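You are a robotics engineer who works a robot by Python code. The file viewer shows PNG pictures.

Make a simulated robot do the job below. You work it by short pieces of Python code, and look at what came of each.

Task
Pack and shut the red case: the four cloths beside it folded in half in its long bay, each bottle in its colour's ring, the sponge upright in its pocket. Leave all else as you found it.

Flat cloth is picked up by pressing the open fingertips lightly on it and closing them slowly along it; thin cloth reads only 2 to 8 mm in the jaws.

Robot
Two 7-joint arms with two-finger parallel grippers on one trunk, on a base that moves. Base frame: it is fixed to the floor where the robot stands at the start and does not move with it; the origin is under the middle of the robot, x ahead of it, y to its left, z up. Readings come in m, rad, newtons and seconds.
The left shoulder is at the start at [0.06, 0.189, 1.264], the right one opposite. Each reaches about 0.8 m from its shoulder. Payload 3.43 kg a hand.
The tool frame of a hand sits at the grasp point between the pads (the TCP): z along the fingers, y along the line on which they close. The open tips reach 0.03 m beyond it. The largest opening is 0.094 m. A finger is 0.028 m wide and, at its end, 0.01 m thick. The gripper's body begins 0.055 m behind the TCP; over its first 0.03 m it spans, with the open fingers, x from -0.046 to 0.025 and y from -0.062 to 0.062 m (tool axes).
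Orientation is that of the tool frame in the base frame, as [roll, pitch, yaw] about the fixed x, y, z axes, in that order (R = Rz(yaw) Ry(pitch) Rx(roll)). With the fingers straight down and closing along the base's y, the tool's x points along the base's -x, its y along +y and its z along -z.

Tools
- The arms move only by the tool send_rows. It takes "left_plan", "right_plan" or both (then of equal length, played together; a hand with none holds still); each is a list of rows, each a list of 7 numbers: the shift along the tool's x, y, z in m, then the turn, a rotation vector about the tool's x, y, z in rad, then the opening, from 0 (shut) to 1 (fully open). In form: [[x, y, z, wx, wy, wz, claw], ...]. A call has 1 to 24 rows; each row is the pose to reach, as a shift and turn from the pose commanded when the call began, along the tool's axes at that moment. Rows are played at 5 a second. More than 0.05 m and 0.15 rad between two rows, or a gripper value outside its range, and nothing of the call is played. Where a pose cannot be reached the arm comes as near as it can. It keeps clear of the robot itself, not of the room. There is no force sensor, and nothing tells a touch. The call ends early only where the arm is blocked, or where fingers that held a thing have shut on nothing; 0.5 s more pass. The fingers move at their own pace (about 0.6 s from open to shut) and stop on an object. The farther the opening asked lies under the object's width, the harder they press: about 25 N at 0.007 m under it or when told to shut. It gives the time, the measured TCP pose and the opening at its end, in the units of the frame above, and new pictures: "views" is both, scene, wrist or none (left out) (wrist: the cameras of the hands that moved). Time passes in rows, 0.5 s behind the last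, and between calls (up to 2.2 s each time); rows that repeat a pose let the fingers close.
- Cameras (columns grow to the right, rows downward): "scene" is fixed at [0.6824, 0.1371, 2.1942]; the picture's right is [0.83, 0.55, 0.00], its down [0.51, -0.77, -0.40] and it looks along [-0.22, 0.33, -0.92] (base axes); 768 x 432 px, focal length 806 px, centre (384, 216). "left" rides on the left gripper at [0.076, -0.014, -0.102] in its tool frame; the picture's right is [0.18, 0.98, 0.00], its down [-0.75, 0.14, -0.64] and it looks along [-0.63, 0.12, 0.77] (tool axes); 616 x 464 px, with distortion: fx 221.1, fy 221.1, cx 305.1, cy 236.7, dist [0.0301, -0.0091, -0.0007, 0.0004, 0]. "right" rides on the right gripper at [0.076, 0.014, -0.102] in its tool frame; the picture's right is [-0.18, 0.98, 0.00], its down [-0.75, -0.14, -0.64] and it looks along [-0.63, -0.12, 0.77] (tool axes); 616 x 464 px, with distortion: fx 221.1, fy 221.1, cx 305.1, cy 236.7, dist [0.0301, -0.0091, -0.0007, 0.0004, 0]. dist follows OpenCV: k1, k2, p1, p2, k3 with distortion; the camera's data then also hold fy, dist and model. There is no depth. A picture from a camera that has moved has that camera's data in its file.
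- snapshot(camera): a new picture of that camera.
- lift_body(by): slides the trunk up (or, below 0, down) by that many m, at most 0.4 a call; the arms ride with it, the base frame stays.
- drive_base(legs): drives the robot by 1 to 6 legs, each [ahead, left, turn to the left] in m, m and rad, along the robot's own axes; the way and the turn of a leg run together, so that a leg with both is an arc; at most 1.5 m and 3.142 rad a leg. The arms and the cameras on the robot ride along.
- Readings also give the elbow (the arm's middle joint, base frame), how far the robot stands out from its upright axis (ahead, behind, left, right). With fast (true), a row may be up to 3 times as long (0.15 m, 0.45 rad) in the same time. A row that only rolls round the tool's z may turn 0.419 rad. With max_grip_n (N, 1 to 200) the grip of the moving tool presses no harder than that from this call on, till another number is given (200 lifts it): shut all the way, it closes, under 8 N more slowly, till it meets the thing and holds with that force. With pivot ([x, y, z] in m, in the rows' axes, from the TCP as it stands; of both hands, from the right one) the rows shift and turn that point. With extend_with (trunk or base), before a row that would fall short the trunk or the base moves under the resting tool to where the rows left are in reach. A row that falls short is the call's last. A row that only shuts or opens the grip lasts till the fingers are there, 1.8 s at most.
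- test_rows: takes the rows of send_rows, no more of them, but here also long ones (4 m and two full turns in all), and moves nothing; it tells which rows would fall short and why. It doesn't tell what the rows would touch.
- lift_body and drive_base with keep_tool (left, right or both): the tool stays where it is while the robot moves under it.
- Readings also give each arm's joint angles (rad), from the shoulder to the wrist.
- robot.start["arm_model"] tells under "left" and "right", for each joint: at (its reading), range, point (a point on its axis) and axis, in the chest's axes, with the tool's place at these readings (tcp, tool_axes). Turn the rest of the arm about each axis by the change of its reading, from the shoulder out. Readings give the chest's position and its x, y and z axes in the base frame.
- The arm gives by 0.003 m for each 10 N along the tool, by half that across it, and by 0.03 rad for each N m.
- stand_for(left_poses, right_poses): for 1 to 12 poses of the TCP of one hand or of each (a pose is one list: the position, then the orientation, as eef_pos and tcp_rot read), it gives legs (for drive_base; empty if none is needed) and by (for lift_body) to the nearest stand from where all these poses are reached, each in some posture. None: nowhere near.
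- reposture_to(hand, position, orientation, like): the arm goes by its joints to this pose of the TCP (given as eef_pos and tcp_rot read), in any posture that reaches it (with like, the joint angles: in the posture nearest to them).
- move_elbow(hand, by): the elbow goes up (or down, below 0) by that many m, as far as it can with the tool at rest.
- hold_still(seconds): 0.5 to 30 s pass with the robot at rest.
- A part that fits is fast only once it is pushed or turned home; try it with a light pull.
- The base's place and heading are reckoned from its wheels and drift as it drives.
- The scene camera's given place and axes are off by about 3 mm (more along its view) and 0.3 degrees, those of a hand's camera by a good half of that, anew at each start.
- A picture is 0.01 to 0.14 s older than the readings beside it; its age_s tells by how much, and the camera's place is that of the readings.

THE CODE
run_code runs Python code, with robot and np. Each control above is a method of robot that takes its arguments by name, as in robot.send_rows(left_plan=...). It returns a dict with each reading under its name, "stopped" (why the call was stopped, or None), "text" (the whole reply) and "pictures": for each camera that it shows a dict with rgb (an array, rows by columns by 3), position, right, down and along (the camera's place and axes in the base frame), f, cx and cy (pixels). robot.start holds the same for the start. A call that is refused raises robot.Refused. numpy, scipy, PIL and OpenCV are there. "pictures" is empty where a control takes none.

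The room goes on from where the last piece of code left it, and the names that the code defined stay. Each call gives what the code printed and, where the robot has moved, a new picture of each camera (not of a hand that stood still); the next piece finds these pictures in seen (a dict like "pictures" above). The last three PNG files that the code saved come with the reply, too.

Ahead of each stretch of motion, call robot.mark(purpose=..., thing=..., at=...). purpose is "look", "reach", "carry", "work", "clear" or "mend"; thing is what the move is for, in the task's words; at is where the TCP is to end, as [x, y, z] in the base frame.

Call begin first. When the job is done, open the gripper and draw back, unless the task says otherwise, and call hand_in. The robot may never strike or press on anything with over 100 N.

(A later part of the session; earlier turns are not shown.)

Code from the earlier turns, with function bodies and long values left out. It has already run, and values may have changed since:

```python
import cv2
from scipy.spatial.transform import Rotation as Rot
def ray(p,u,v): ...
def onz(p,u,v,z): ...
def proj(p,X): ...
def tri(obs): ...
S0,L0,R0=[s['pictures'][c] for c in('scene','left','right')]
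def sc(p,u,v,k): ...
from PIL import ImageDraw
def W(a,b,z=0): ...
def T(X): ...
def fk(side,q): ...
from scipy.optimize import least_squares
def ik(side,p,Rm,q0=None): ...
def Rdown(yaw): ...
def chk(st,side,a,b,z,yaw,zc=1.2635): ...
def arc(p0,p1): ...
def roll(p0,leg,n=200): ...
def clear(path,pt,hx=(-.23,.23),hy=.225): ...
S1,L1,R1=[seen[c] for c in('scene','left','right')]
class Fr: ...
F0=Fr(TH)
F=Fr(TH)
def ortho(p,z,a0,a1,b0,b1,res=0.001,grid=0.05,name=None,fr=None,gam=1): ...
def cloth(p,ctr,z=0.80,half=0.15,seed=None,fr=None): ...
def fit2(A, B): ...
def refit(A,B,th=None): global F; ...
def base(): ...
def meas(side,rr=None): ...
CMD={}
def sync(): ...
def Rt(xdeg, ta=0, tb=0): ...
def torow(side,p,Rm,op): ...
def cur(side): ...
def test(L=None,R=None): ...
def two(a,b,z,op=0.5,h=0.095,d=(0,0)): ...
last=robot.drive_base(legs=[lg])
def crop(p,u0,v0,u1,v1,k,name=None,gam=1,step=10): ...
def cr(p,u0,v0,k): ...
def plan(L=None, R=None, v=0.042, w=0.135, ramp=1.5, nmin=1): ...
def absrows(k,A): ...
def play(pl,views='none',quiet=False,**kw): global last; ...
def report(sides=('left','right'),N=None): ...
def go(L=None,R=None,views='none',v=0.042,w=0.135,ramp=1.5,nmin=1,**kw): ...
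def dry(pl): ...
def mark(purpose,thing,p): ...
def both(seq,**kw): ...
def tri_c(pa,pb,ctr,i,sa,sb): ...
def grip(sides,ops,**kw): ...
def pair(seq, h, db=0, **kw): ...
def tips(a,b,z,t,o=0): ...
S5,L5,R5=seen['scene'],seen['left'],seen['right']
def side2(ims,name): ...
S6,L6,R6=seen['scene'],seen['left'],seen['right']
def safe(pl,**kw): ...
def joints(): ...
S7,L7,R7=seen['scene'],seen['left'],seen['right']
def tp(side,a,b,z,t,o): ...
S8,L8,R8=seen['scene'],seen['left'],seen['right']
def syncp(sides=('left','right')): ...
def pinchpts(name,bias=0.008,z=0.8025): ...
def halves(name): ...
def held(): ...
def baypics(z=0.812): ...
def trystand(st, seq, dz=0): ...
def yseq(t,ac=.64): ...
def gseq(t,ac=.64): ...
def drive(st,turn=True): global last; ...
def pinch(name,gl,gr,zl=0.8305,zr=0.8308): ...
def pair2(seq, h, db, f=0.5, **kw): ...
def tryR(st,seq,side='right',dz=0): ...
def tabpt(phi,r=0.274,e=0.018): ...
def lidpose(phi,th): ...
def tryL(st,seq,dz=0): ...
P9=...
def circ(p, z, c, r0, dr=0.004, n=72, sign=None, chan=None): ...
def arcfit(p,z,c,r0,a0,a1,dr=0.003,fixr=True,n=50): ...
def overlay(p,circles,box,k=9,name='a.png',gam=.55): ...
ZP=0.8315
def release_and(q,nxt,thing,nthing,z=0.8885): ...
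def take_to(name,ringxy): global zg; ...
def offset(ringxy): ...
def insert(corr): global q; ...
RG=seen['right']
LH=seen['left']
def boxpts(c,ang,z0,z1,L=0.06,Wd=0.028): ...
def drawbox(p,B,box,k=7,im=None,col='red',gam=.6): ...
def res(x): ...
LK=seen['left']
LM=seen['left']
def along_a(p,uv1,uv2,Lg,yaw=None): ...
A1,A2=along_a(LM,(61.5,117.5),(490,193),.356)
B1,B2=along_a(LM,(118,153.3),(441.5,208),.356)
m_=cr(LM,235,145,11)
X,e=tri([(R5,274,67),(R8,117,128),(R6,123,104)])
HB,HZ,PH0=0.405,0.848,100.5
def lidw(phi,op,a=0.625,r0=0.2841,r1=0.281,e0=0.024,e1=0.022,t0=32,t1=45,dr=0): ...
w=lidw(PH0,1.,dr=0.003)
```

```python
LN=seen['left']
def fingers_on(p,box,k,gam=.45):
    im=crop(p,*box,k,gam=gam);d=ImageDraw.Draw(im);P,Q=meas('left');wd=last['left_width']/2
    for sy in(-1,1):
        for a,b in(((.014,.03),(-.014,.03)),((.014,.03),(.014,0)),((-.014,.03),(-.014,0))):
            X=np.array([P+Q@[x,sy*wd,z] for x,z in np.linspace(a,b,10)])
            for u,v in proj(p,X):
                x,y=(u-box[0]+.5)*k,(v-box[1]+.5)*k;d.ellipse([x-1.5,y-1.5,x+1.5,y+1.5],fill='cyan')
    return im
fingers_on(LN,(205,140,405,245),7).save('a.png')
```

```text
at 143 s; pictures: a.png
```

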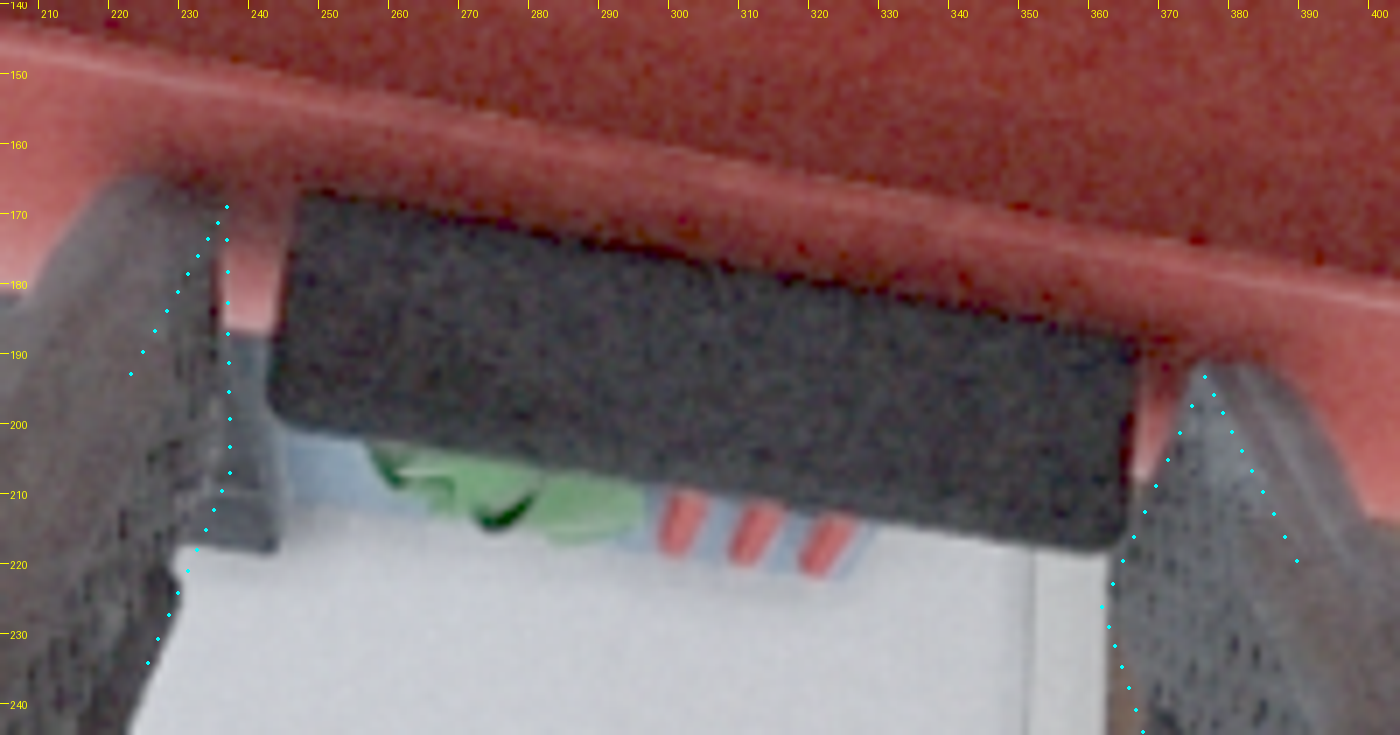

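```python
n_=cr(LN,205,140,7);P,Q=meas('left');Pt,Qt=F.T(P),F.R.T@Q
for nm,u1,u2,v1,v2 in(('base',(298,189),(1141,338),(222,188),(1166,350)),('top',(266,405),(1127,535),(190,425),(1143,580))):
    for Lg in(.078,.080,.082):
        X=np.mean(along_a(LN,n_(*u1)[1:],n_(*u2)[1:],Lg,.012),0);Y=np.mean(along_a(LM,m_(*v1)[1:],m_(*v2)[1:],Lg,.012),0);print(nm,Lg,X,Y,'tool',Qt.T@(X-Pt))
print('tip corners',Pt+Qt@[.014,0,.03],Pt+Qt@[0,0,.03],Pt+Qt@[-.014,0,.03])
```

```text
base 0.078 [0.6257 0.4699 1.1115] [0.6256 0.4688 1.1121] tool [ 0.0168 -0.0007  0.0301]
base 0.08 [0.6253 0.473  1.1094] [0.6253 0.4733 1.1092] tool [ 0.0153 -0.0003  0.0335]
base 0.082 [0.6249 0.4761 1.1073] [0.6251 0.4778 1.1063] tool [0.0137 0.     0.0369]
top 0.078 [0.6251 0.4733 1.1305] [0.6251 0.4722 1.1314] tool [ 0.0038 -0.0003  0.0157]
top 0.08 [0.6247 0.4765 1.129 ] [0.6248 0.4768 1.129 ] tool [0.0019 0.0001 0.0187]
top 0.082 [0.6243 0.4797 1.1274] [0.6246 0.4814 1.1267] tool [0.0001 0.0004 0.0218]
tip corners [0.625  0.4722 1.113 ] [0.6248 0.4841 1.1204] [0.6246 0.496  1.1278]
at 143 s; pictures: none, as the robot has not moved
```

```python
def lidw(phi,op=0,a=0.6247,r0=0.2835,r1=0.2805,e0=0.0232,e1=0.022,t0=32,t1=52,dr=0):
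    k=np.clip(phi/PH0,0,1);r=r1+(r0-r1)*k+dr;e=e1+(e0-e1)*k;f=np.radians(phi);Q=Rt(270.5,t1+(t0-t1)*k)
    C=np.array([a,HB-r*np.cos(f)+e*np.sin(f),HZ+r*np.sin(f)+e*np.cos(f)]);return (C-Q@[.003,0,.026],Q,op)
print(lidw(PH0)[0],F.T(meas('left')[0]))
syncp(('left',));test([lidw(p,1) for p in np.linspace(PH0,-1,16)])
mark("work","lid of the red case",lidw(0)[0])
grip(('left',),[0.],max_grip_n=25)
if 0.075<last['left_width']<0.083:
    safe(plan([lidw(p) for p in np.linspace(PH0,55,10)[1:]],None,v=0.02,ramp=2.5));joints()
```

```text
[0.6247 0.4682 1.1462] [0.6247 0.4683 1.1459]
every row is in reach
left rows 1 at [0.6246 0.4682 1.1462] err mm [-0.2 -0.1  0.3] rot [-0.006 -0.004 -0.   ] w 0.0799 chest 1.26 t 144.0
left rows 14 at [0.6221 0.2473 1.1123] err mm [-2.6  0.4 -1.4] rot [ 0.002 -0.003  0.003] w 0.0799 chest 1.2599 t 147.2
left [0.012, 0.248, 0.454, 2.108, -0.021, -0.389, 0.021]
right [0.183, 0.436, 0.899, 1.457, 0.728, 0.529, -2.426]
at 147 s; pictures: scene, left
```

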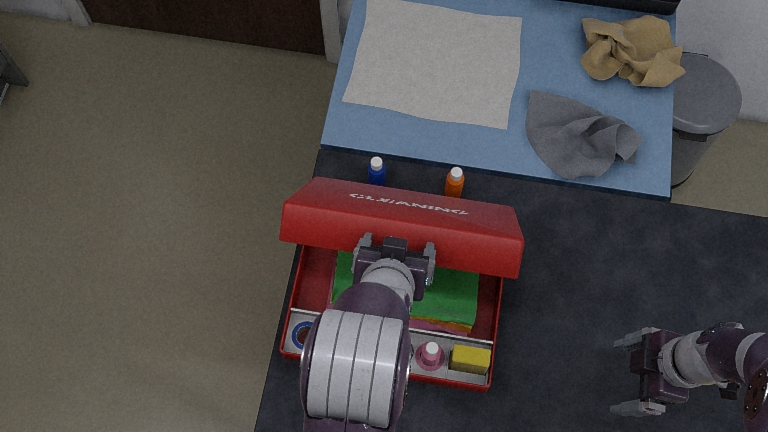

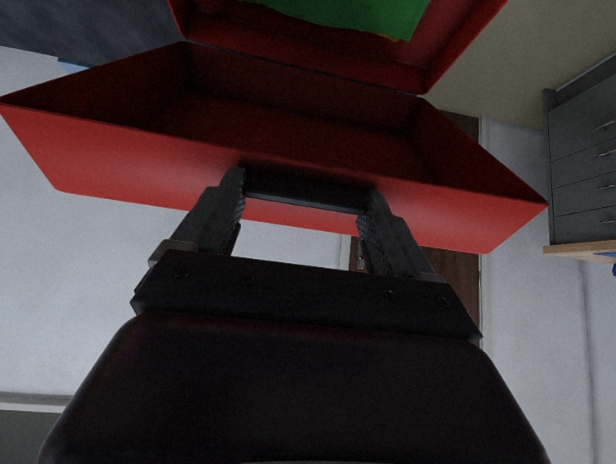

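```python
SO=seen['scene'];LO=seen['left']
Fk=F;F=F0
rs=[circ(S1,ZP,(a,.186),.025,.003)[0] for a in(.483,.537,.591,.645,.698)];print(np.array(rs))
for uv in((376.5,162),(456.5,173)):
    c=F0.T(onz(SO,*uv,.885));print(c,circ(SO,.885,c[:2],.0107,.003,sign=-1))
F=Fk
print('rings odom now', circ(LH,ZP,(.5866,.1754),.025,.003))
crop(SO,300,130,540,260,6,'a.png',.6)
ortho(SO,0.0,-0.8,0.8,-0.3,1.5,.002,.1,name='b.png',gam=.6)
ortho(L0,0.0,-0.3,1.0,-0.2,1.5,.002,.1,name='c.png',gam=.6,fr=F0)
```

```text
[[0.4851 0.1842 0.0253]
 [0.5392 0.1841 0.0253]
 [0.5934 0.184  0.0253]
 [0.6475 0.1838 0.0253]
 [0.7015 0.1837 0.0254]]
[0.5535 0.5089 0.885 ] (array([0.5523, 0.5104, 0.0105]), 0.00013)
[0.7001 0.5111 0.885 ] (array([0.6992, 0.514 , 0.0105]), 0.00014)
rings odom now (array([0.5866, 0.1754, 0.0252]), 0.0001)
at 147 s; pictures: a.png, b.png, c.png
```

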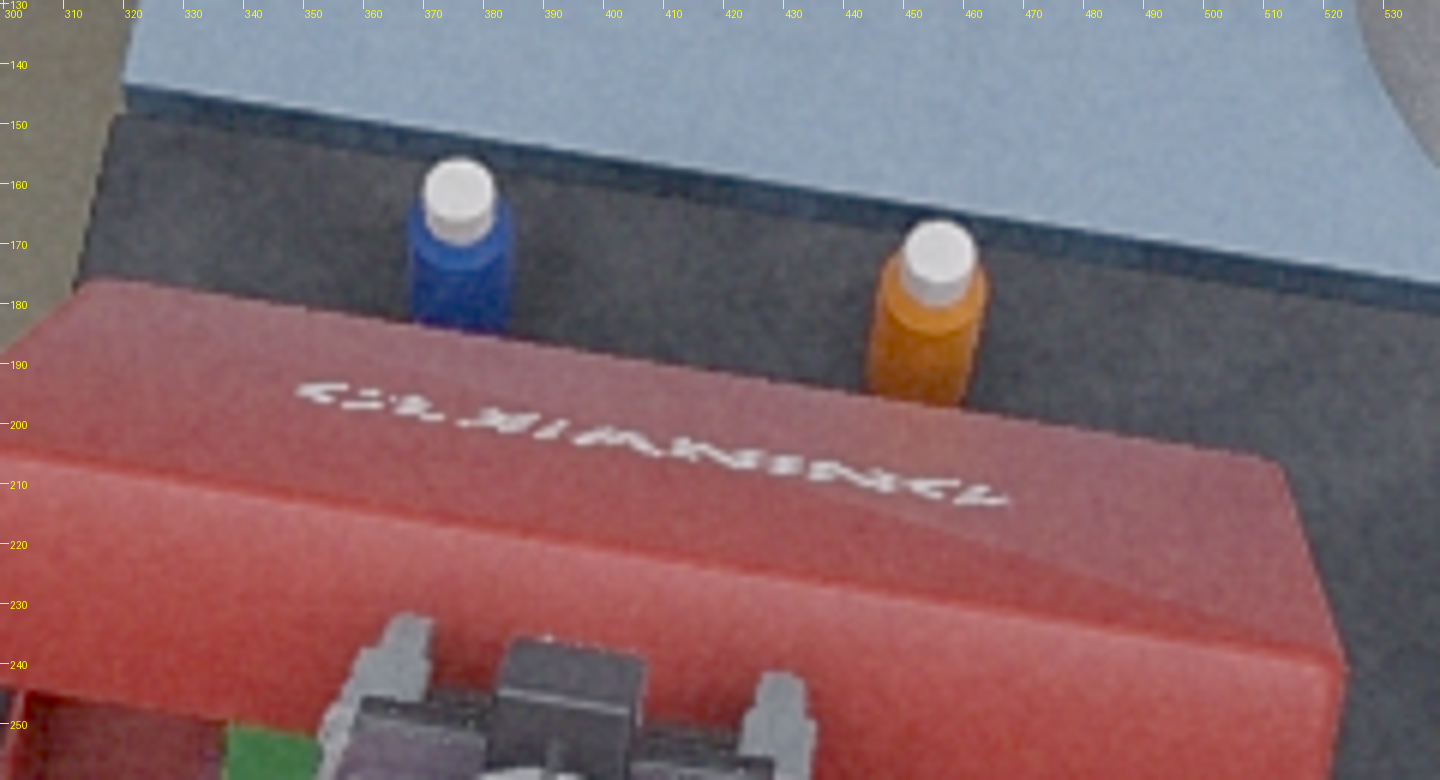

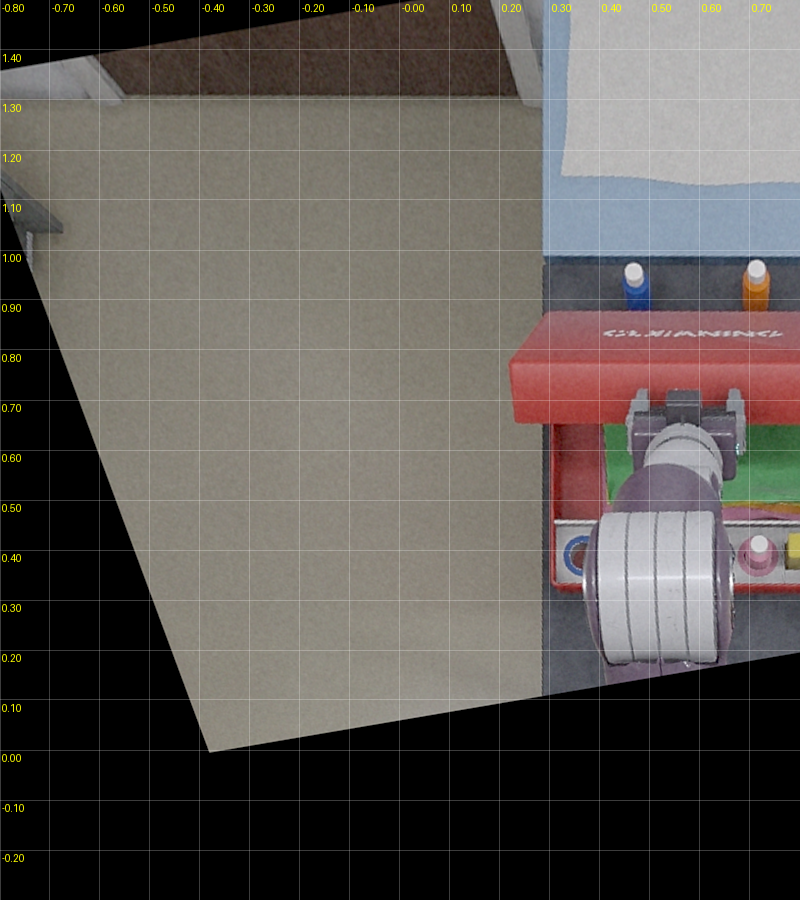

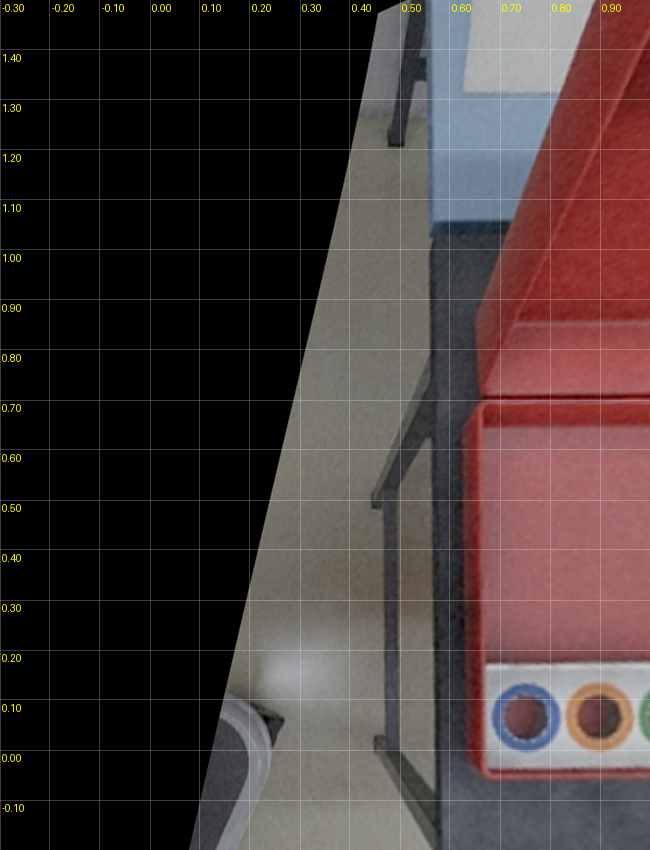

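```python
def Rlean(xdeg,t): return Rot.from_euler('z',xdeg-270,degrees=True).as_matrix()@Rt(270,t)   # hand leans toward its camera side (tool x at xdeg)
def gp(a,b,z,Q,d=0.018): return np.array([a,b,z])-d*Q[:,2]
def relpose(st,p,Q,zc=1.26):
    Rz=Rot.from_euler('z',-st[2]).as_matrix();return Rz@np.array([p[0]-st[0],p[1]-st[1],p[2]-zc]),Rz@Q
QB=Rlean(90,35)
for st in [(0.12,0.36,0),(0.12,0.30,0),(0.10,0.33,0)]:
    print(st);q0=[0,1,.3,1.3,-1.8,-.7,.3]
    for n,p in {'blue':(.545,.503,.858),'orange':(.692,.506,.858),'orange up':(.692,.54,.92),'out':(.37,.54,.93),'pass':(.365,.38,.94),'pass2':(.38,.22,.95),'bring':(.479,.176,.90),'bring2':(.479,.176,.863),'oring':(.533,.176,.863)}.items():
        q_,e=ik('left',*relpose(st,gp(*p,QB),QB),q0);print('  ',n,np.round(q_,2),round(e,4))
    for ph in(100,75,50,25,0):
        w=lidw(ph,t0=35,t1=50);q_,e=ik('right',*relpose(st,w[0],w[1]),[0,1,.3,1.3,-1.8,-.7,.3]);print('   lid',ph,np.round(q_,2),round(e,4))
b0=base();print(b0)
best=[]
for ma in(0.1,0.2,0.3,0.4):
  for mb in(-0.45,-0.38,-0.3,-0.2):
    for mh in(20,35,50,65):
        mid=(ma,mb,np.radians(mh));l1=arc(b0,mid);l2=arc(mid,(0.11,0.33,0));path=np.r_[roll(b0,l1,60),roll(mid,l2,60)]
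        c=min(clear(path[:-8],pt) for pt in((.44,-.005),(.48,-.005),(.44,.03),(.44,.15),(.44,.3),(.44,.5)));c2=min(clear(path,pt,(-.24,-.09),.14) for pt in((.425,-.06),(.6,-.06),(.425,.1)))
        best.append((round(np.hypot(*l1[:2])+np.hypot(*l2[:2]),3),round(c,3),round(c2,3),mid,np.round(l1,2).tolist(),np.round(l2,2).tolist()))
for x in sorted([x for x in best if x[1]>0.085])[:6]: print(x)
```

```text
(0.12, 0.36, 0)
   blue [ 0.22  1.1   0.44  1.46 -1.98 -0.66  0.24] 0.0
   orange [ 0.17  1.56  0.05  0.82 -2.39 -0.98  0.89] 0.0
   orange up [ 0.23  1.37  0.08  0.94 -2.43 -1.03  0.88] 0.0
   out [ 0.56  0.57  0.85  1.93 -1.83 -0.53 -0.35] 0.0
   pass [-0.21  0.43  1.    1.98 -1.03 -0.71 -0.41] 0.0
   pass2 [-0.78  0.55  0.76  1.82 -0.8  -0.6   0.01] 0.0
   bring [-0.68  0.94  0.52  1.45 -1.22 -0.49  0.39] 0.0
   bring2 [-0.68  1.05  0.52  1.36 -1.18 -0.5   0.34] 0.0
   oring [-0.6   1.19  0.34  1.27 -1.49 -0.49  0.61] 0.0
   lid 100 [-0.38  0.74  0.1   1.42 -2.32 -0.82  1.38] 0.0
   lid 75 [-0.09  0.64  0.14  1.57 -2.26 -0.94  1.06] 0.0
   lid 50 [ 0.18  0.74  0.21  1.51 -2.27 -1.05  0.78] 0.0
   lid 25 [ 0.38  1.03  0.26  1.26 -2.31 -1.13  0.61] 0.0
   lid 0 [ 0.46  1.52  0.12  0.9  -2.33 -1.23  0.56] 0.0
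(0.12, 0.3, 0)
   blue [ 0.37  1.14  0.39  1.41 -2.18 -0.71  0.29] 0.0
   orange [ 0.28  1.65 -0.01  0.7  -2.47 -1.1   0.89] 0.0
   orange up [ 0.34  1.45  0.06  0.79 -2.51 -1.16  0.88] 0.0
   out [ 0.76  0.72  0.61  1.96 -2.15 -0.52 -0.21] 0.0
   pass [ 0.11  0.39  1.05  1.96 -1.32 -0.63 -0.44] 0.0
   pass2 [-0.61  0.51  0.81  1.93 -0.85 -0.68 -0.14] 0.0
   bring [-0.55  0.86  0.6   1.55 -1.2  -0.55  0.21] 0.0
   bring2 [-0.55  0.98  0.6   1.46 -1.15 -0.57  0.16] 0.0
   oring [-0.48  1.11  0.45  1.35 -1.45 -0.54  0.42] 0.0
   lid 100 [-0.49  0.83  0.06  1.29 -2.37 -0.81  1.55] 0.0
   lid 75 [-0.22  0.68  0.12  1.53 -2.23 -0.88  1.15] 0.0
   lid 50 [ 0.05  0.72  0.22  1.54 -2.19 -0.97  0.82] 0.0
   lid 25 [ 0.25  0.98  0.28  1.35 -2.2  -1.04  0.6 ] 0.0
   lid 0 [ 0.35  1.43  0.18  1.04 -2.21 -1.11  0.51] 0.0
(0.1, 0.33, 0)
   blue [ 0.29  1.16  0.37  1.38 -2.13 -0.71  0.35] 0.0
   orange [ 0.21  1.77 -0.09  0.55 -2.48 -1.16  1.01] 0.0
   orange up [ 0.27  1.52  0.01  0.7  -2.5  -1.18  0.96] 0.0
   out [ 0.62  0.71  0.62  1.97 -1.98 -0.53 -0.25] 0.0
   pass [-0.05  0.45  0.97  1.95 -1.23 -0.65 -0.36] 0.0
   pass2 [-0.66  0.55  0.76  1.84 -0.91 -0.62 -0.01] 0.0
   bring [-0.59  0.95  0.5   1.47 -1.31 -0.52  0.38] 0.0
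   bring2 [-0.59  1.07  0.48  1.4  -1.25 -0.53  0.32] 0.0
   oring [-0.52  1.19  0.35  1.26 -1.58 -0.52  0.62] 0.0
   lid 100 [-0.42  0.85  0.06  1.25 -2.38 -0.86  1.5 ] 0.0
   lid 75 [-0.15  0.72  0.12  1.46 -2.27 -0.94  1.15] 0.0
   lid 50 [ 0.11  0.8   0.17  1.45 -2.25 -1.04  0.85] 0.0
   lid 25 [ 0.3   1.05  0.25  1.21 -2.27 -1.12  0.67] 0.0
   lid 0 [ 0.39  1.55  0.1   0.86 -2.29 -1.22  0.62] 0.0
[ 0.8204 -0.2423  1.5671]
(np.float64(1.486), np.float64(0.09), np.float64(0.287), (0.2, -0.45, np.float64(0.3490658503988659)), [-0.56, 0.41, -1.22], [0.05, 0.79, -0.35])
(np.float64(1.582), np.float64(0.095), np.float64(0.288), (0.1, -0.45, np.float64(0.3490658503988659)), [-0.62, 0.5, -1.22], [0.15, 0.77, -0.35])
at 147 s; pictures: none, as the robot has not moved
```

```python
mark("mend","lid of the red case",lidw(99)[0])
safe(plan([lidw(p) for p in np.linspace(55,99,10)[1:]],None,v=0.024,ramp=2.5));joints()
```

```text
left rows 12 at [0.6244 0.46   1.1507] err mm [-0.3 -0.9  2.8] rot [-0.002 -0.004 -0.001] w 0.0799 chest 1.2599 t 149.9
left [0.009, 0.901, 0.049, 1.115, 0.017, 0.513, -0.014]
right [0.183, 0.44, 0.899, 1.456, 0.728, 0.529, -2.424]
at 150 s; pictures: scene, left
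```

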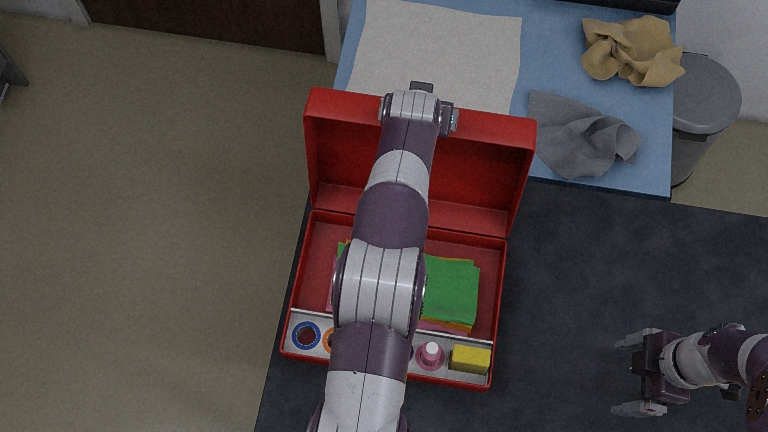

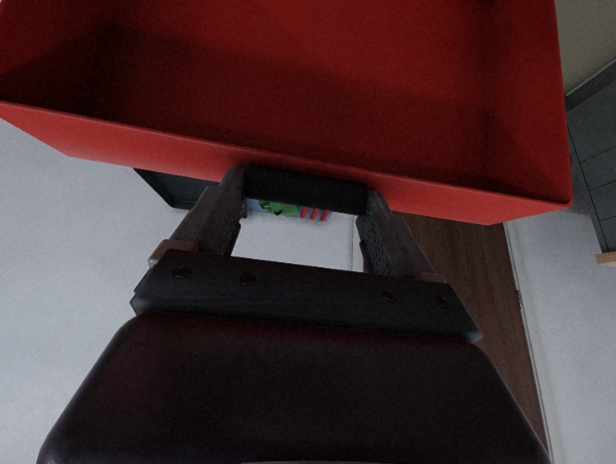

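```python
syncp();b0=base();ST=(0.13,0.33,0.)
def now(p,Q,st=ST):
    Rz=Rot.from_euler('z',b0[2]-st[2]).as_matrix();return Rz@np.array([p[0]-st[0],p[1]-st[1],p[2]])+[b0[0],b0[1],0],Rz@Q
p_,Q_=cur('left');r_p,r_Q=cur('right')
Lw=[(p_-0.05*Q_[:,2],Q_,1.),([0.625,0.27,1.19],Rlean(268,45),.9),([0.61,0.13,1.18],Rlean(235,42),.75),(*now([0.39,0.56,1.18],QB),.6)]
Rw=[(r_p+[.01,-.015,0],Rt(0,0,17),1.),([1.06,0.09,0.965],Rt(0,0,8),1.),([1.12,0.01,0.955],Rt(0,0,2),1.),(*now([0.32,-0.02,0.95],Rt(270)),1.)]
pl=plan(Lw,Rw,v=[.025,.042,.044,.044]);N=len(pl['left']);print(N)
qq=np.array(last['left_joint angles'])
for P_,Qq,o in absrows('left',pl['left']):
    qq,e=ik('left',*relpose(b0,F.T(P_),F.R.T@Qq),qq);print(F.T(P_),np.round(qq,2),round(e,4))
fut=[(.37,.56,.97),(.545,.55,.92),(.545,.503,.858),(.692,.55,.92),(.692,.506,.858),(.692,.54,.92),(.37,.54,.93),(.365,.38,.94),(.38,.22,.95),(.533,.176,.93),(.533,.176,.863)]
idx=np.linspace(0,N-1,12).round().astype(int)
Lr=pl['left'][idx].tolist()+[torow('left',*now(gp(*x,QB),QB),.5) for x in fut];Rr=pl['right'][idx].tolist()+[pl['right'][-1].tolist()]*len(fut)
print(robot.test_rows(left_plan=Lr,right_plan=Rr)['text'])
```

```text
21
[0.6244 0.4581 1.1537] [ 0.02  0.91  0.04  1.1   0.02  0.53 -0.02] 0.0
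[0.6244 0.4526 1.1624] [ 0.02  0.88  0.04  1.13  0.02  0.53 -0.02] 0.0
[0.6244 0.4451 1.1742] [ 0.02  0.84  0.03  1.18  0.02  0.53 -0.02] 0.0
[0.6244 0.4327 1.1938] [ 0.02  0.78  0.02  1.25  0.02  0.53 -0.02] 0.0
[0.6246 0.3937 1.2021] [ 0.02  0.58  0.1   1.49  0.04  0.34 -0.05] 0.0
[0.6248 0.353  1.1991] [ 0.03  0.39  0.24  1.69  0.18  0.13 -0.2 ] 0.0
[0.6249 0.3125 1.1943] [ 0.03  0.37  0.11  2.   -0.41 -0.09  0.38] 0.0
[0.625  0.2719 1.1901] [ 0.05  0.23  0.22  2.13 -0.25 -0.22  0.19] 0.0
[0.6232 0.2294 1.1874] [ 0.1   0.13  0.24  2.27 -0.51 -0.3   0.34] 0.0
[0.6196 0.1959 1.1847] [ 0.2   0.1   0.2   2.39 -0.87 -0.4   0.5 ] 0.0
[0.6161 0.17   1.1825] [ 0.3   0.04  0.25  2.41 -1.18 -0.48  0.61] 0.0
[0.6126 0.1474 1.1809] [ 0.4   0.    0.29  2.41 -1.45 -0.56  0.68] 0.0
[0.6095 0.1262 1.1799] [ 0.49 -0.01  0.3   2.41 -1.67 -0.65  0.7 ] 0.0
[0.6066 0.1056 1.1793] [ 0.56 -0.01  0.3   2.41 -1.85 -0.72  0.69] 0.0
[0.6038 0.0859 1.1787] [ 0.62  0.    0.28  2.41 -2.01 -0.79  0.66] 0.0
[0.6011 0.0678 1.1783] [ 0.67  0.02  0.25  2.4  -2.15 -0.85  0.63] 0.0
[0.5986 0.0516 1.1781] [ 0.69  0.03  0.24  2.39 -2.27 -0.9   0.59] 0.0
[0.5962 0.0379 1.1782] [ 0.71  0.05  0.22  2.38 -2.38 -0.94  0.56] 0.0
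[0.5939 0.0271 1.1787] [ 0.7   0.07  0.19  2.37 -2.48 -0.98  0.52] 0.0
[0.592  0.0203 1.1796] [ 0.68  0.1   0.15  2.37 -2.56 -1.01  0.49] 0.0
[0.5914 0.0186 1.18  ] [ 0.67  0.11  0.13  2.37 -2.59 -1.02  0.48] 0.0
left hand would fall short: row 12, 16, 17, 18, 20, 21 (row 12: joint 4, 6 at its end (1 is at the shoulder); short by 0.005 m and 0.087 rad; another posture of the arm reaches the last pose; with extend_with the robot looks for a place from which the rows are in reach)
at 150 s; pictures: scene
```

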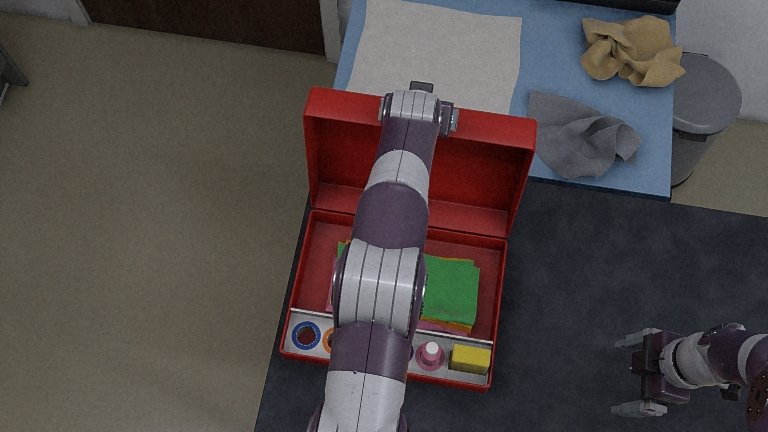

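```python
for xd in(270.5,271.5,269.5):
    Lw=[(p_-0.05*Q_[:,2],Q_,1.),([0.6245,0.32,1.19],Rlean(xd,46),.95),([0.6245,0.22,1.175],Rlean(xd,50),.9),([0.61,0.11,1.17],Rlean(235,42),.75),(*now([0.39,0.56,1.18],QB),.6)]
    Rw=[(r_p+[.01,-.015,0],Rt(0,0,17),1.),([1.04,0.12,0.967],Rt(0,0,12),1.),([1.065,0.085,0.964],Rt(0,0,8),1.),([1.12,0.01,0.955],Rt(0,0,2),1.),(*now([0.32,-0.02,0.95],Rt(270)),1.)]
    pl=plan(Lw,Rw,v=[.025,.042,.044,.044,.044]);N=len(pl['left'])
    idx=np.linspace(3,N-1,13).round().astype(int)
    Lr=pl['left'][idx].tolist()+[torow('left',*now(gp(*x,QB),QB),.5) for x in fut];Rr=pl['right'][idx].tolist()+[pl['right'][-1].tolist()]*len(fut)
    print(xd,N,robot.test_rows(left_plan=Lr,right_plan=Rr)['text']);dry(pl)
```

```text
270.5 22 every row is in reach
22 rows: every row is in reach
271.5 23 left hand would fall short: row 4, 5, 6, 7, 8, 9, 10, 11, 12, 13, 14, 15, 16, 17, 18, 19, 20, 21, 22, 23, 24 (row 4: joint 2, 5 at its end (1 is at the shoulder); short by 0.022 m and 0.017 rad; another posture of the arm reaches the last pose; with extend_with the robot looks for a place from which the rows are in reach)
23 rows: left hand would fall short: row 9, 10, 11, 12, 13, 14, 15, 16, 17, 18, 19, 20, 21, 22, 23 (row 9: joint 2, 5 at its end (1 is at the shoulder); short by 0.022 m and 0.017 rad; another posture of the arm reaches the last pose; with extend_with the robot looks for a place from which the rows are in reach)
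269.5 22 every row is in reach
22 rows: every row is in reach
at 150 s; pictures: scene
```

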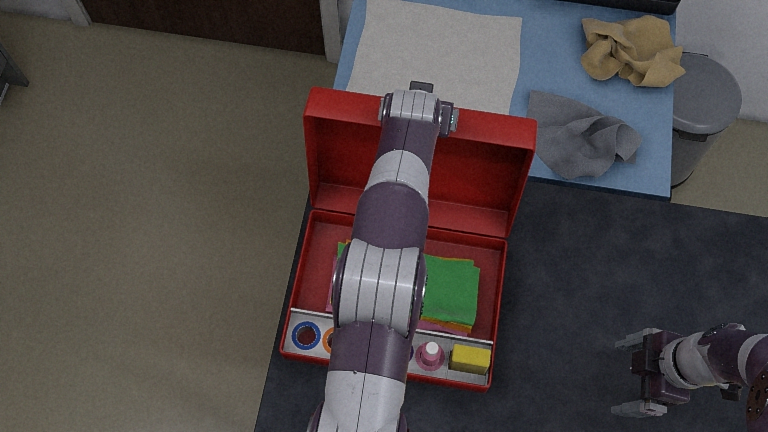

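```python
xd=270.0
Lw=[(p_-0.05*Q_[:,2],Q_,1.),([0.6245,0.32,1.19],Rlean(xd,46),.95),([0.6245,0.22,1.175],Rlean(xd,50),.9),([0.61,0.11,1.17],Rlean(235,42),.75),(*now([0.39,0.56,1.18],QB),.6)]
mark("clear","lid of the red case",Lw[-1][0])
grip(('left',),[1.],quiet=True)
safe(plan(Lw,Rw,v=[.025,.042,.044,.044,.044]));joints()
```

```text
left rows 21 at [0.5947 0.0184 1.18  ] err mm [ 3.4 -0.2  0. ] rot [-0.005 -0.004  0.01 ] w 0.0567 chest 1.2593 t 156.5
right rows 21 at [ 1.1715 -0.0527  0.9511] err mm [0.4 0.8 1.1] rot [0.002 0.003 0.008] w 0.0916 chest 1.2593 t 156.5
left [0.653, 0.031, 0.237, 2.334, -2.574, -1.023, 0.506]
right [0.92, 0.056, 1.25, 1.824, 0.267, 0.016, -2.761]
at 156 s; pictures: scene, right, left
```

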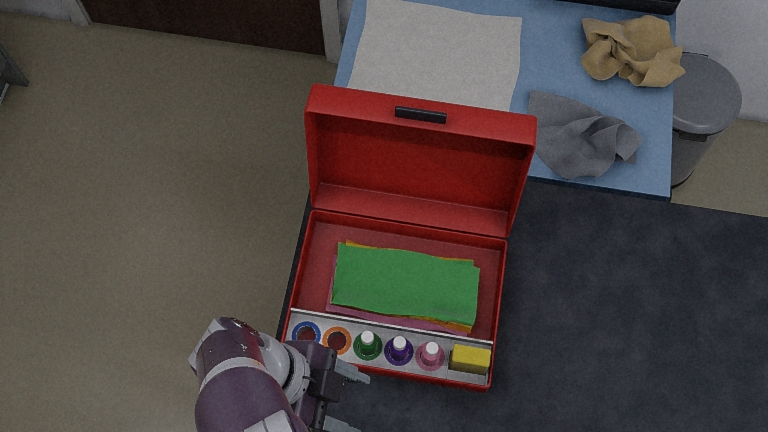

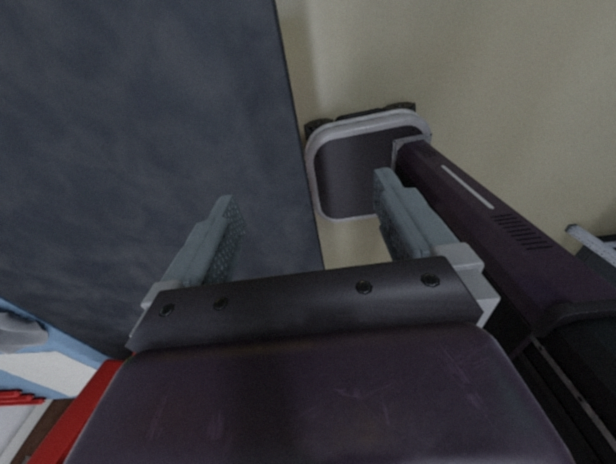

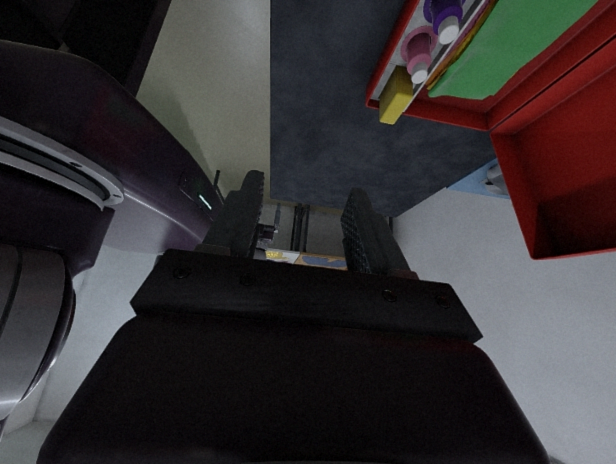

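```python
b0=base();best=[]
for ma in np.arange(0.05,0.45,0.05):
  for mb in np.arange(-0.5,-0.2,0.03):
    for mh in(0,10,20,30,40,50,60):
        mid=(ma,mb,np.radians(mh));l1=arc(b0,mid);l2=arc(mid,ST);path=np.r_[roll(b0,l1,50),roll(mid,l2,50)]
        c=min(clear(path[:75],pt) for pt in((.44,-.005),(.48,-.005),(.44,.03)));c3=min(clear(path,pt) for pt in((.44,.03),(.44,.15),(.44,.3),(.44,.5)))
        u=np.array(l1[:2])/np.hypot(*l1[:2])@np.array(l2[:2])/np.hypot(*l2[:2])
        if c>0.10 and c3>0.075: best.append((round(np.hypot(*l1[:2])+np.hypot(*l2[:2])-0.3*u,3),round(c,3),round(c3,3),np.round(mid,2).tolist(),l1,l2))
best.sort()
for x in best[:4]: print(x)
l1,l2=best[0][4:6];path=np.r_[roll(b0,l1,50),roll(best[0][3],l2,50)];print(path[::8])
```

```text
(np.float64(1.397), np.float64(0.101), np.float64(0.08), [0.05, -0.35, 0.0], [-0.6902813201461439, 0.5189207211177093, -1.5671057420994943], [np.float64(0.08), np.float64(0.6799999999999999), 0.0])
(np.float64(1.397), np.float64(0.101), np.float64(0.08), [0.1, -0.41, 0.17], [-0.6430779784413035, 0.48087112843188407, -1.3925728169000613], [0.09450098927754176, 0.7355025776478858, -0.17453292519943295])
(np.float64(1.419), np.float64(0.102), np.float64(0.08), [0.15, -0.47, 0.35], [-0.6087737014983665, 0.44444859042934826, -1.2180398917006283], [0.1198298320473816, 0.7953509829905822, -0.3490658503988659])
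(np.float64(1.441), np.float64(0.107), np.float64(0.08), [0.05, -0.38, 0.0], [-0.7137879062776363, 0.49532722145968344, -1.5671057420994943], [np.float64(0.08), np.float64(0.71), 0.0])
[[ 0.8097 -0.2559  1.5358]
 [ 0.7104 -0.3514  1.285 ]
 [ 0.5905 -0.4193  1.0343]
 [ 0.4574 -0.4553  0.7836]
 [ 0.3196 -0.4572  0.5328]
 [ 0.1857 -0.4248  0.2821]
 [ 0.0639 -0.3602  0.0313]
 [ 0.0612 -0.2548  0.    ]
 [ 0.074  -0.146   0.    ]
 [ 0.0868 -0.0372  0.    ]
 [ 0.0996  0.0716  0.    ]
 [ 0.1124  0.1804  0.    ]
 [ 0.1252  0.2892  0.    ]]
at 156 s; pictures: none, as the robot has not moved
```

```python
mark("reach","blue bottle",[0.39,0.56,1.18])
h0=last['robot x, y, heading'][2]
last=robot.drive_base(legs=[[float(x) for x in l1],[float(x) for x in l2]]);print(last['text']);print(base())
Rz=Rot.from_euler('z',last['robot x, y, heading'][2]-h0).as_matrix()
for k in CMD: CMD[k]=(meas(k)[0],Rz@CMD[k][1])
report()
```

```text
clock: 164.6
left_eef_pos: [0.1377, 0.6266, 1.1804]
left_tcp_rot: [-3.136, 0.612, 2.019]
left_width: 0.0567
left_joint angles: [0.653, 0.031, 0.237, 2.334, -2.574, -1.023, 0.506]
left_elbow: [0.0079, 0.585, 1.562]
right_eef_pos: [0.3179, 0.0746, 0.9499]
right_tcp_rot: [-3.14, -0.002, -1.127]
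right_width: 0.0916
right_joint angles: [0.915, 0.065, 1.241, 1.833, 0.267, 0.0, -2.756]
right_elbow: [0.284, 0.092, 1.4259]
trunk travel left (down, up): [-0.832, 0.158]
robot x, y, heading: [-0.0018, 0.3165, 0.436]
stands out: [0.31, 0.26, 0.4, 0.46]
chest position: [-0.0022, 0.3157, 1.2592]
chest axes: [[0.9057, 0.4238, -0.0003], [-0.4238, 0.9057, 0.0012], [0.0008, -0.001, 1.0]]
cut short: leg 1
[ 0.1395  0.3218 -0.0239]
left rows None at [0.4022 0.5378 1.1804] err mm [0. 0. 0.] rot [-0.001  0.005  0.009] w 0.0567 chest 1.2592 t 164.6
right rows None at [ 0.3186 -0.0368  0.9499] err mm [0. 0. 0.] rot [-0.002 -0.002  0.008] w 0.0916 chest 1.2592 t 164.6
at 165 s; pictures: scene, right, left
```

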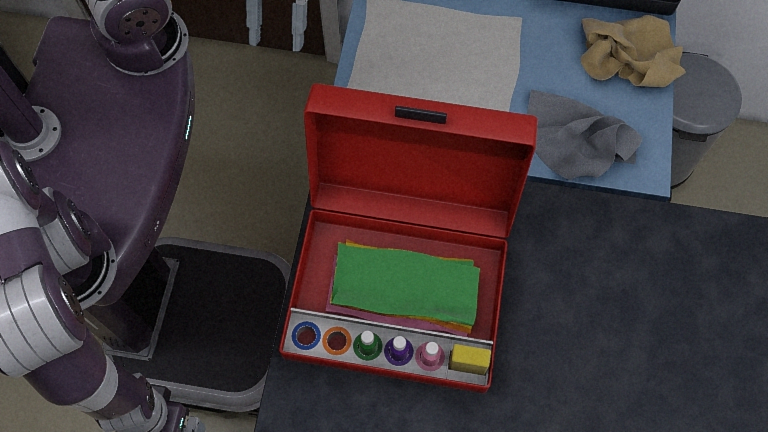

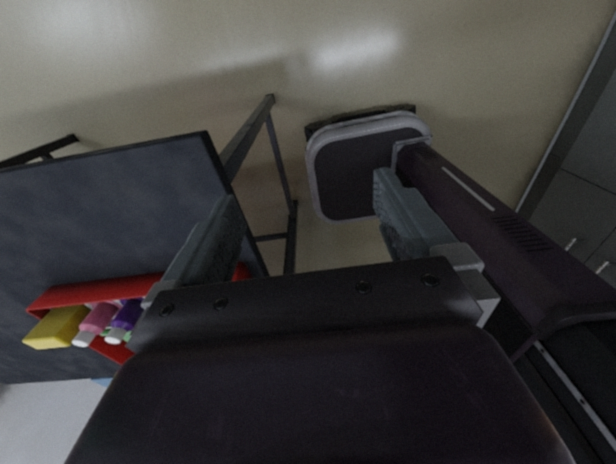

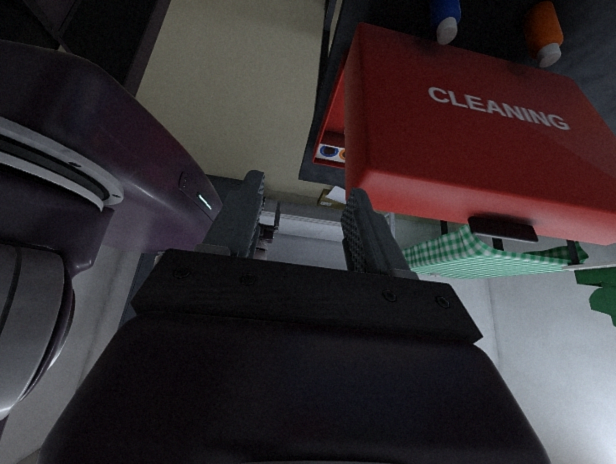

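```python
LP,RP,SP=seen['left'],seen['right'],seen['scene']
crop(LP,295,0,616,260,4,'a.png',.5)
side2([ortho(LP,.885,0.40,0.80,0.40,0.62,.0005,.02,gam=.6),ortho(LP,ZP,0.40,0.70,0.05,0.27,.0005,.02,gam=.6)],'b.png')
ortho(RP,.80,0.35,1.2,-0.15,0.3,.0007,.05,name='c.png',gam=.6)
```

```text
at 165 s; pictures: a.png, b.png, c.png
```

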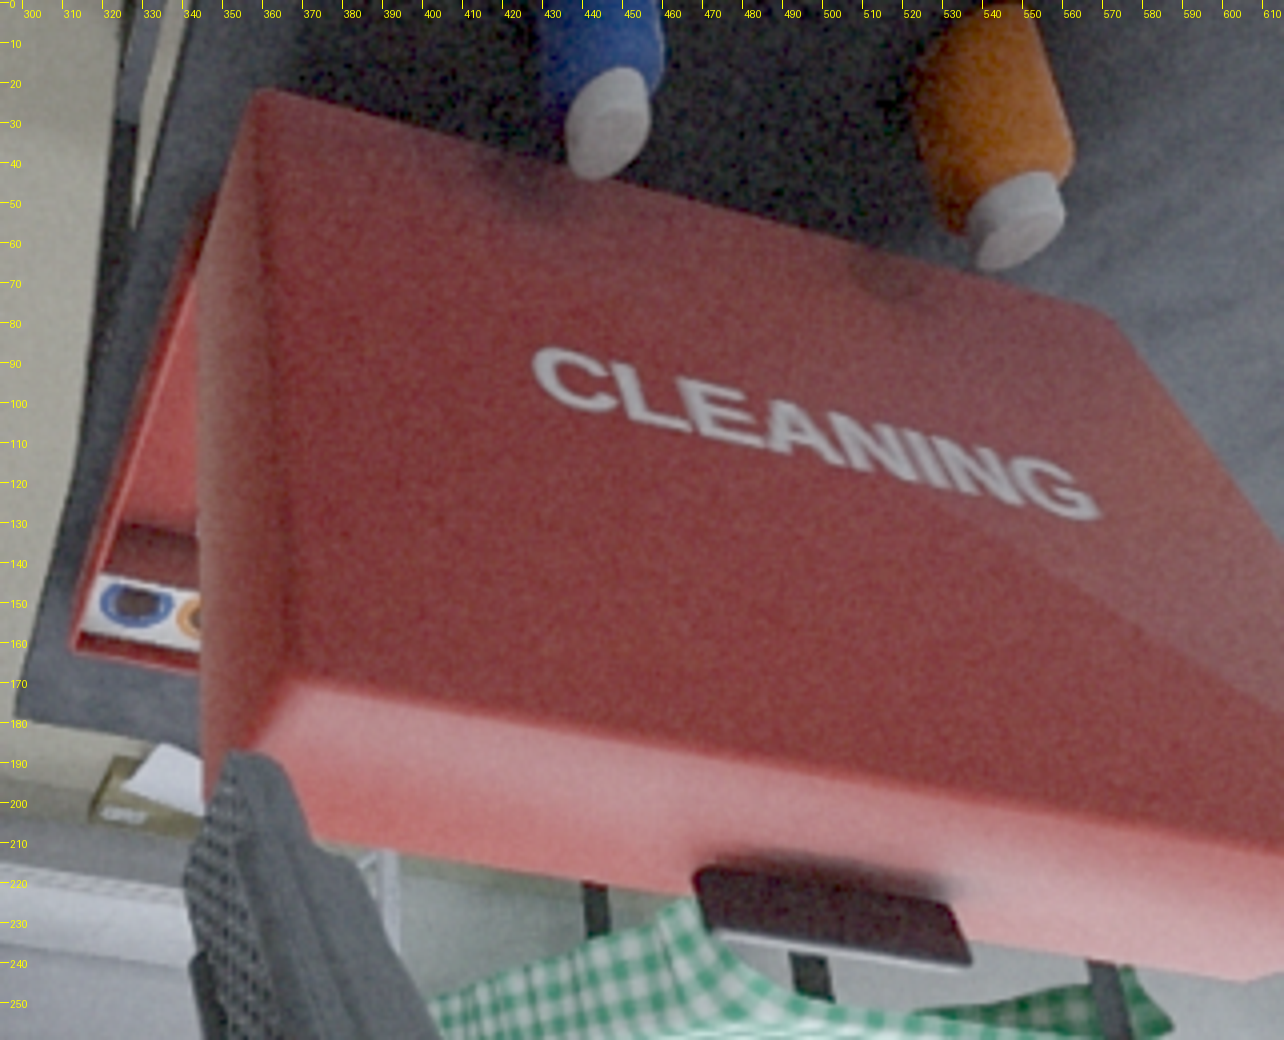

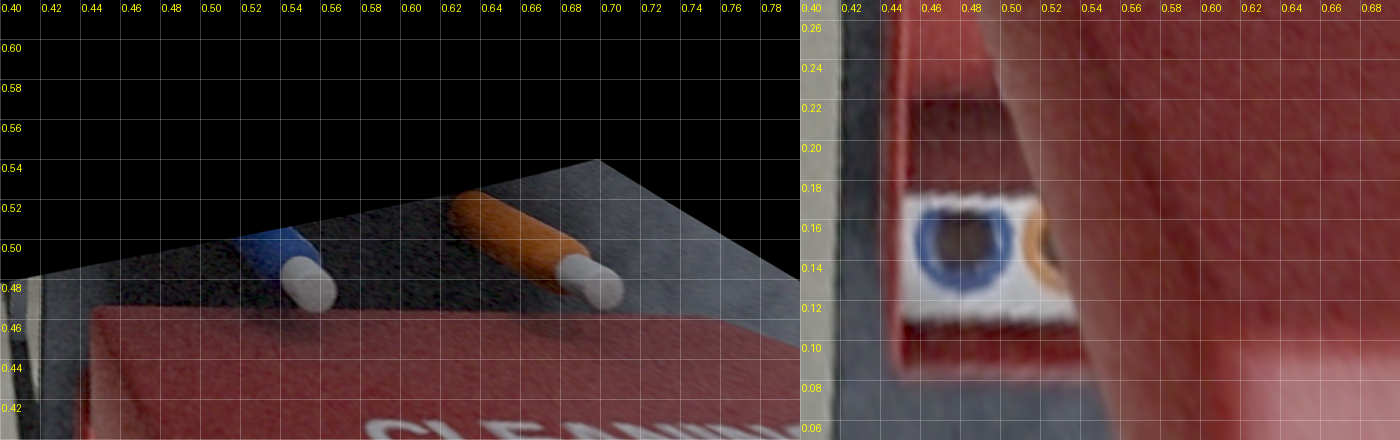

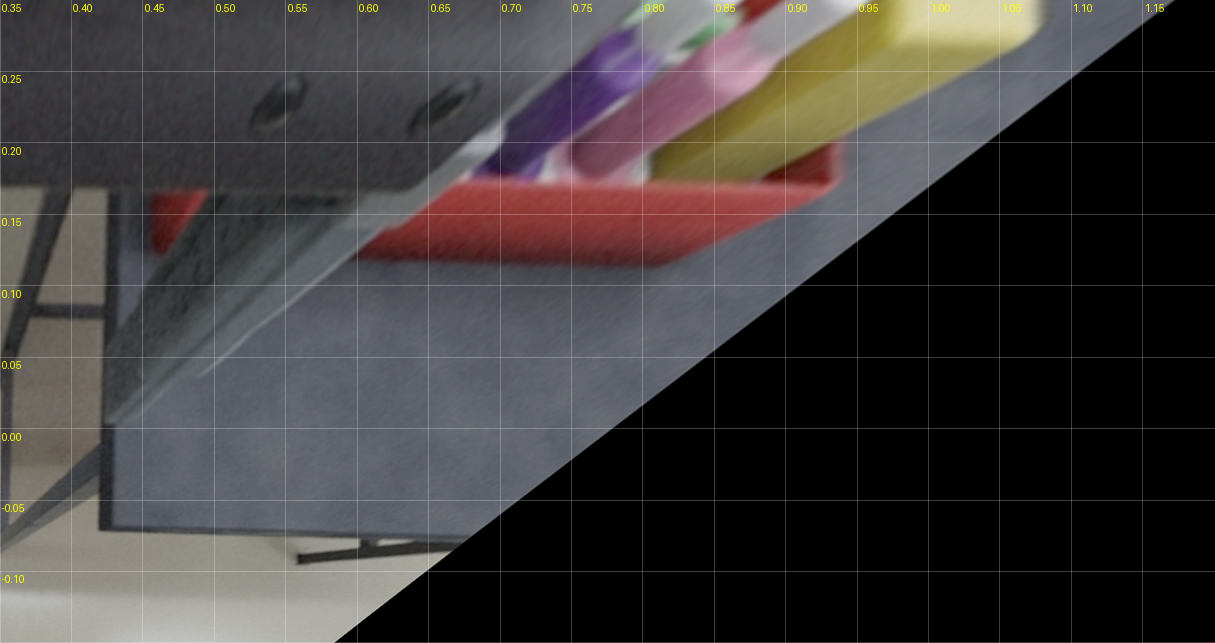

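```python
refit([(0.5523,0.5104),(0.6992,0.514),(0.485,0.184)],[(0.5575,0.4745),(0.7015,0.4755),(0.482,0.149)],np.radians(-1.4))
print(base(),cur('left')[0],cur('right')[0])
p_=cr(LP,295,0,4)
print('caps',F.T(onz(*p_(603,140),.885)),F.T(onz(*p_(1018,236),.885)))
print('lid bottom back',along_a(LP,p_(252,84)[1:],p_(1112,312)[1:],.356,0))
o,dd=ray(*p_(275,672));o=F.T(o);dd=F.R.T@dd;print('lid top back left',o+dd*(1.102-o[2])/dd[2],o)
for nm,u1,u2 in(('tab base back',(695,866),(950,902)),('tab top',(712,935),(975,968))): print(nm,np.mean(along_a(LP,p_(*u1)[1:],p_(*u2)[1:],.08,0),0))
```

```text
refit -1.4 [ 0.0015 -0.0365] 0.0015948974743749122
[0.1393 0.3475 0.0005] [0.3965 0.5699 1.1804] [ 0.3271 -0.0066  0.9499]
caps [0.5511 0.5105 0.885 ] [0.6958 0.5158 0.885 ]
lid bottom back (array([0.4479, 0.4764, 0.8428]), array([0.8039, 0.4771, 0.8381]))
lid top back left [0.4487 0.5236 1.102 ] [0.3814 0.6907 1.2198]
tab base back [0.6247 0.4899 1.1124]
tab top [0.6246 0.4932 1.1329]
at 165 s; pictures: none, as the robot has not moved
```

```python
def G(a,b,z,back=0,Q=None):
    Q=QB if Q is None else Q;return gp(a,b,z,Q)-back*Q[:,2]
syncp();bb=np.array([0.5511,0.5105])
mark("reach","blue bottle",G(*bb,0.864))
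safe(plan([([0.435,0.59,1.11],QB,.6),([0.52,0.588,1.0],QB,.6),(G(*bb,0.864,0.065),QB,.6)],None,v=[.04,.042,.03]));joints()
```

```text
left rows 10 at [0.5501 0.56   0.9309] err mm [-1.   1.9 -1.1] rot [-0.001  0.007  0.012] w 0.0567 chest 1.2594 t 167.2
left [0.377, 0.929, 0.412, 1.599, -2.178, -0.709, 0.3]
right [0.915, 0.063, 1.241, 1.833, 0.265, 0.0, -2.756]
at 167 s; pictures: scene, left
```

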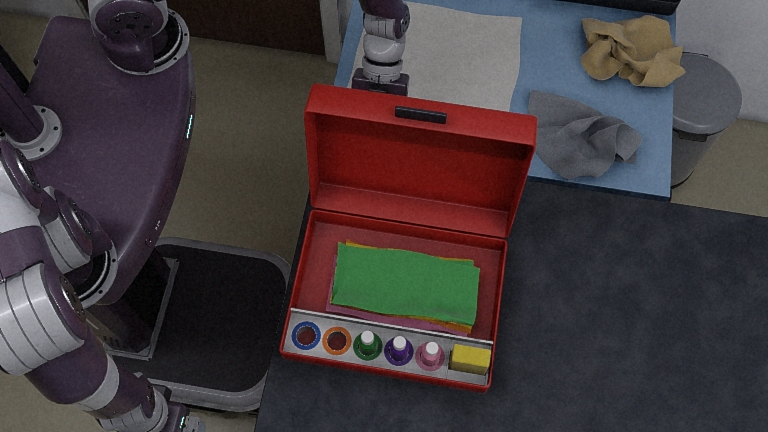

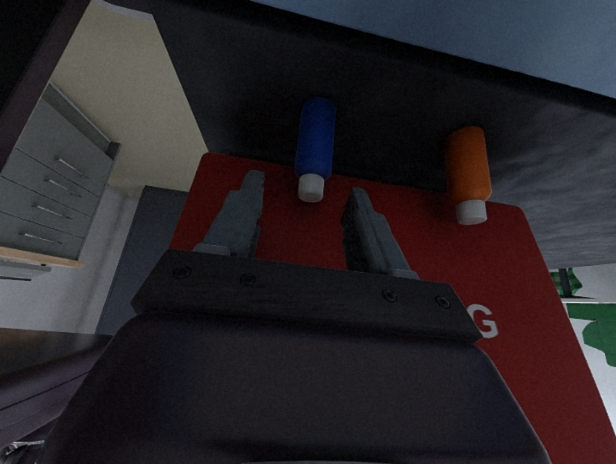

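```python
LQ=seen['left']
def hull(p,c,z0,z1,r,tilt=(0,0)):
    an=np.linspace(0,2*np.pi,90,endpoint=False)
    X=np.concatenate([np.stack([c[0]+tilt[0]*z+r*np.cos(an),c[1]+tilt[1]*z+r*np.sin(an),np.full(90,c[2]+z)],1) for z in np.linspace(z0,z1,2)])
    return cv2.convexHull(proj(p,F.W(X)).astype(np.float32))[:,0]
def drawbottle(p,c,box,k=6,gam=.45,extra=()):
    im=crop(p,*box,k,gam=gam);d=ImageDraw.Draw(im)
    for H,col in((hull(p,c,0,.064,.0155),'yellow'),(hull(p,c,.068,.0845,.0108),'cyan'))+tuple(extra):
        H=np.r_[H,H[:1]];L_=np.r_[0,np.cumsum(np.linalg.norm(np.diff(H,axis=0),axis=1))];t=np.arange(0,L_[-1],3)
        for u,v in zip(np.interp(t,L_,H[:,0]),np.interp(t,L_,H[:,1])):
            x,y=(u-box[0]+.5)*k,(v-box[1]+.5)*k;d.ellipse([x-1.2,y-1.2,x+1.2,y+1.2],fill=col)
    return im
side2([drawbottle(LQ,(*bb,.8005),(275,85,365,215)),drawbottle(LQ,(.6975,.515,.8005),(425,110,515,240))],'a.png')
print(F.T(LQ['position']))
```

```text
[0.5349 0.6805 0.9703]
at 167 s; pictures: a.png
```

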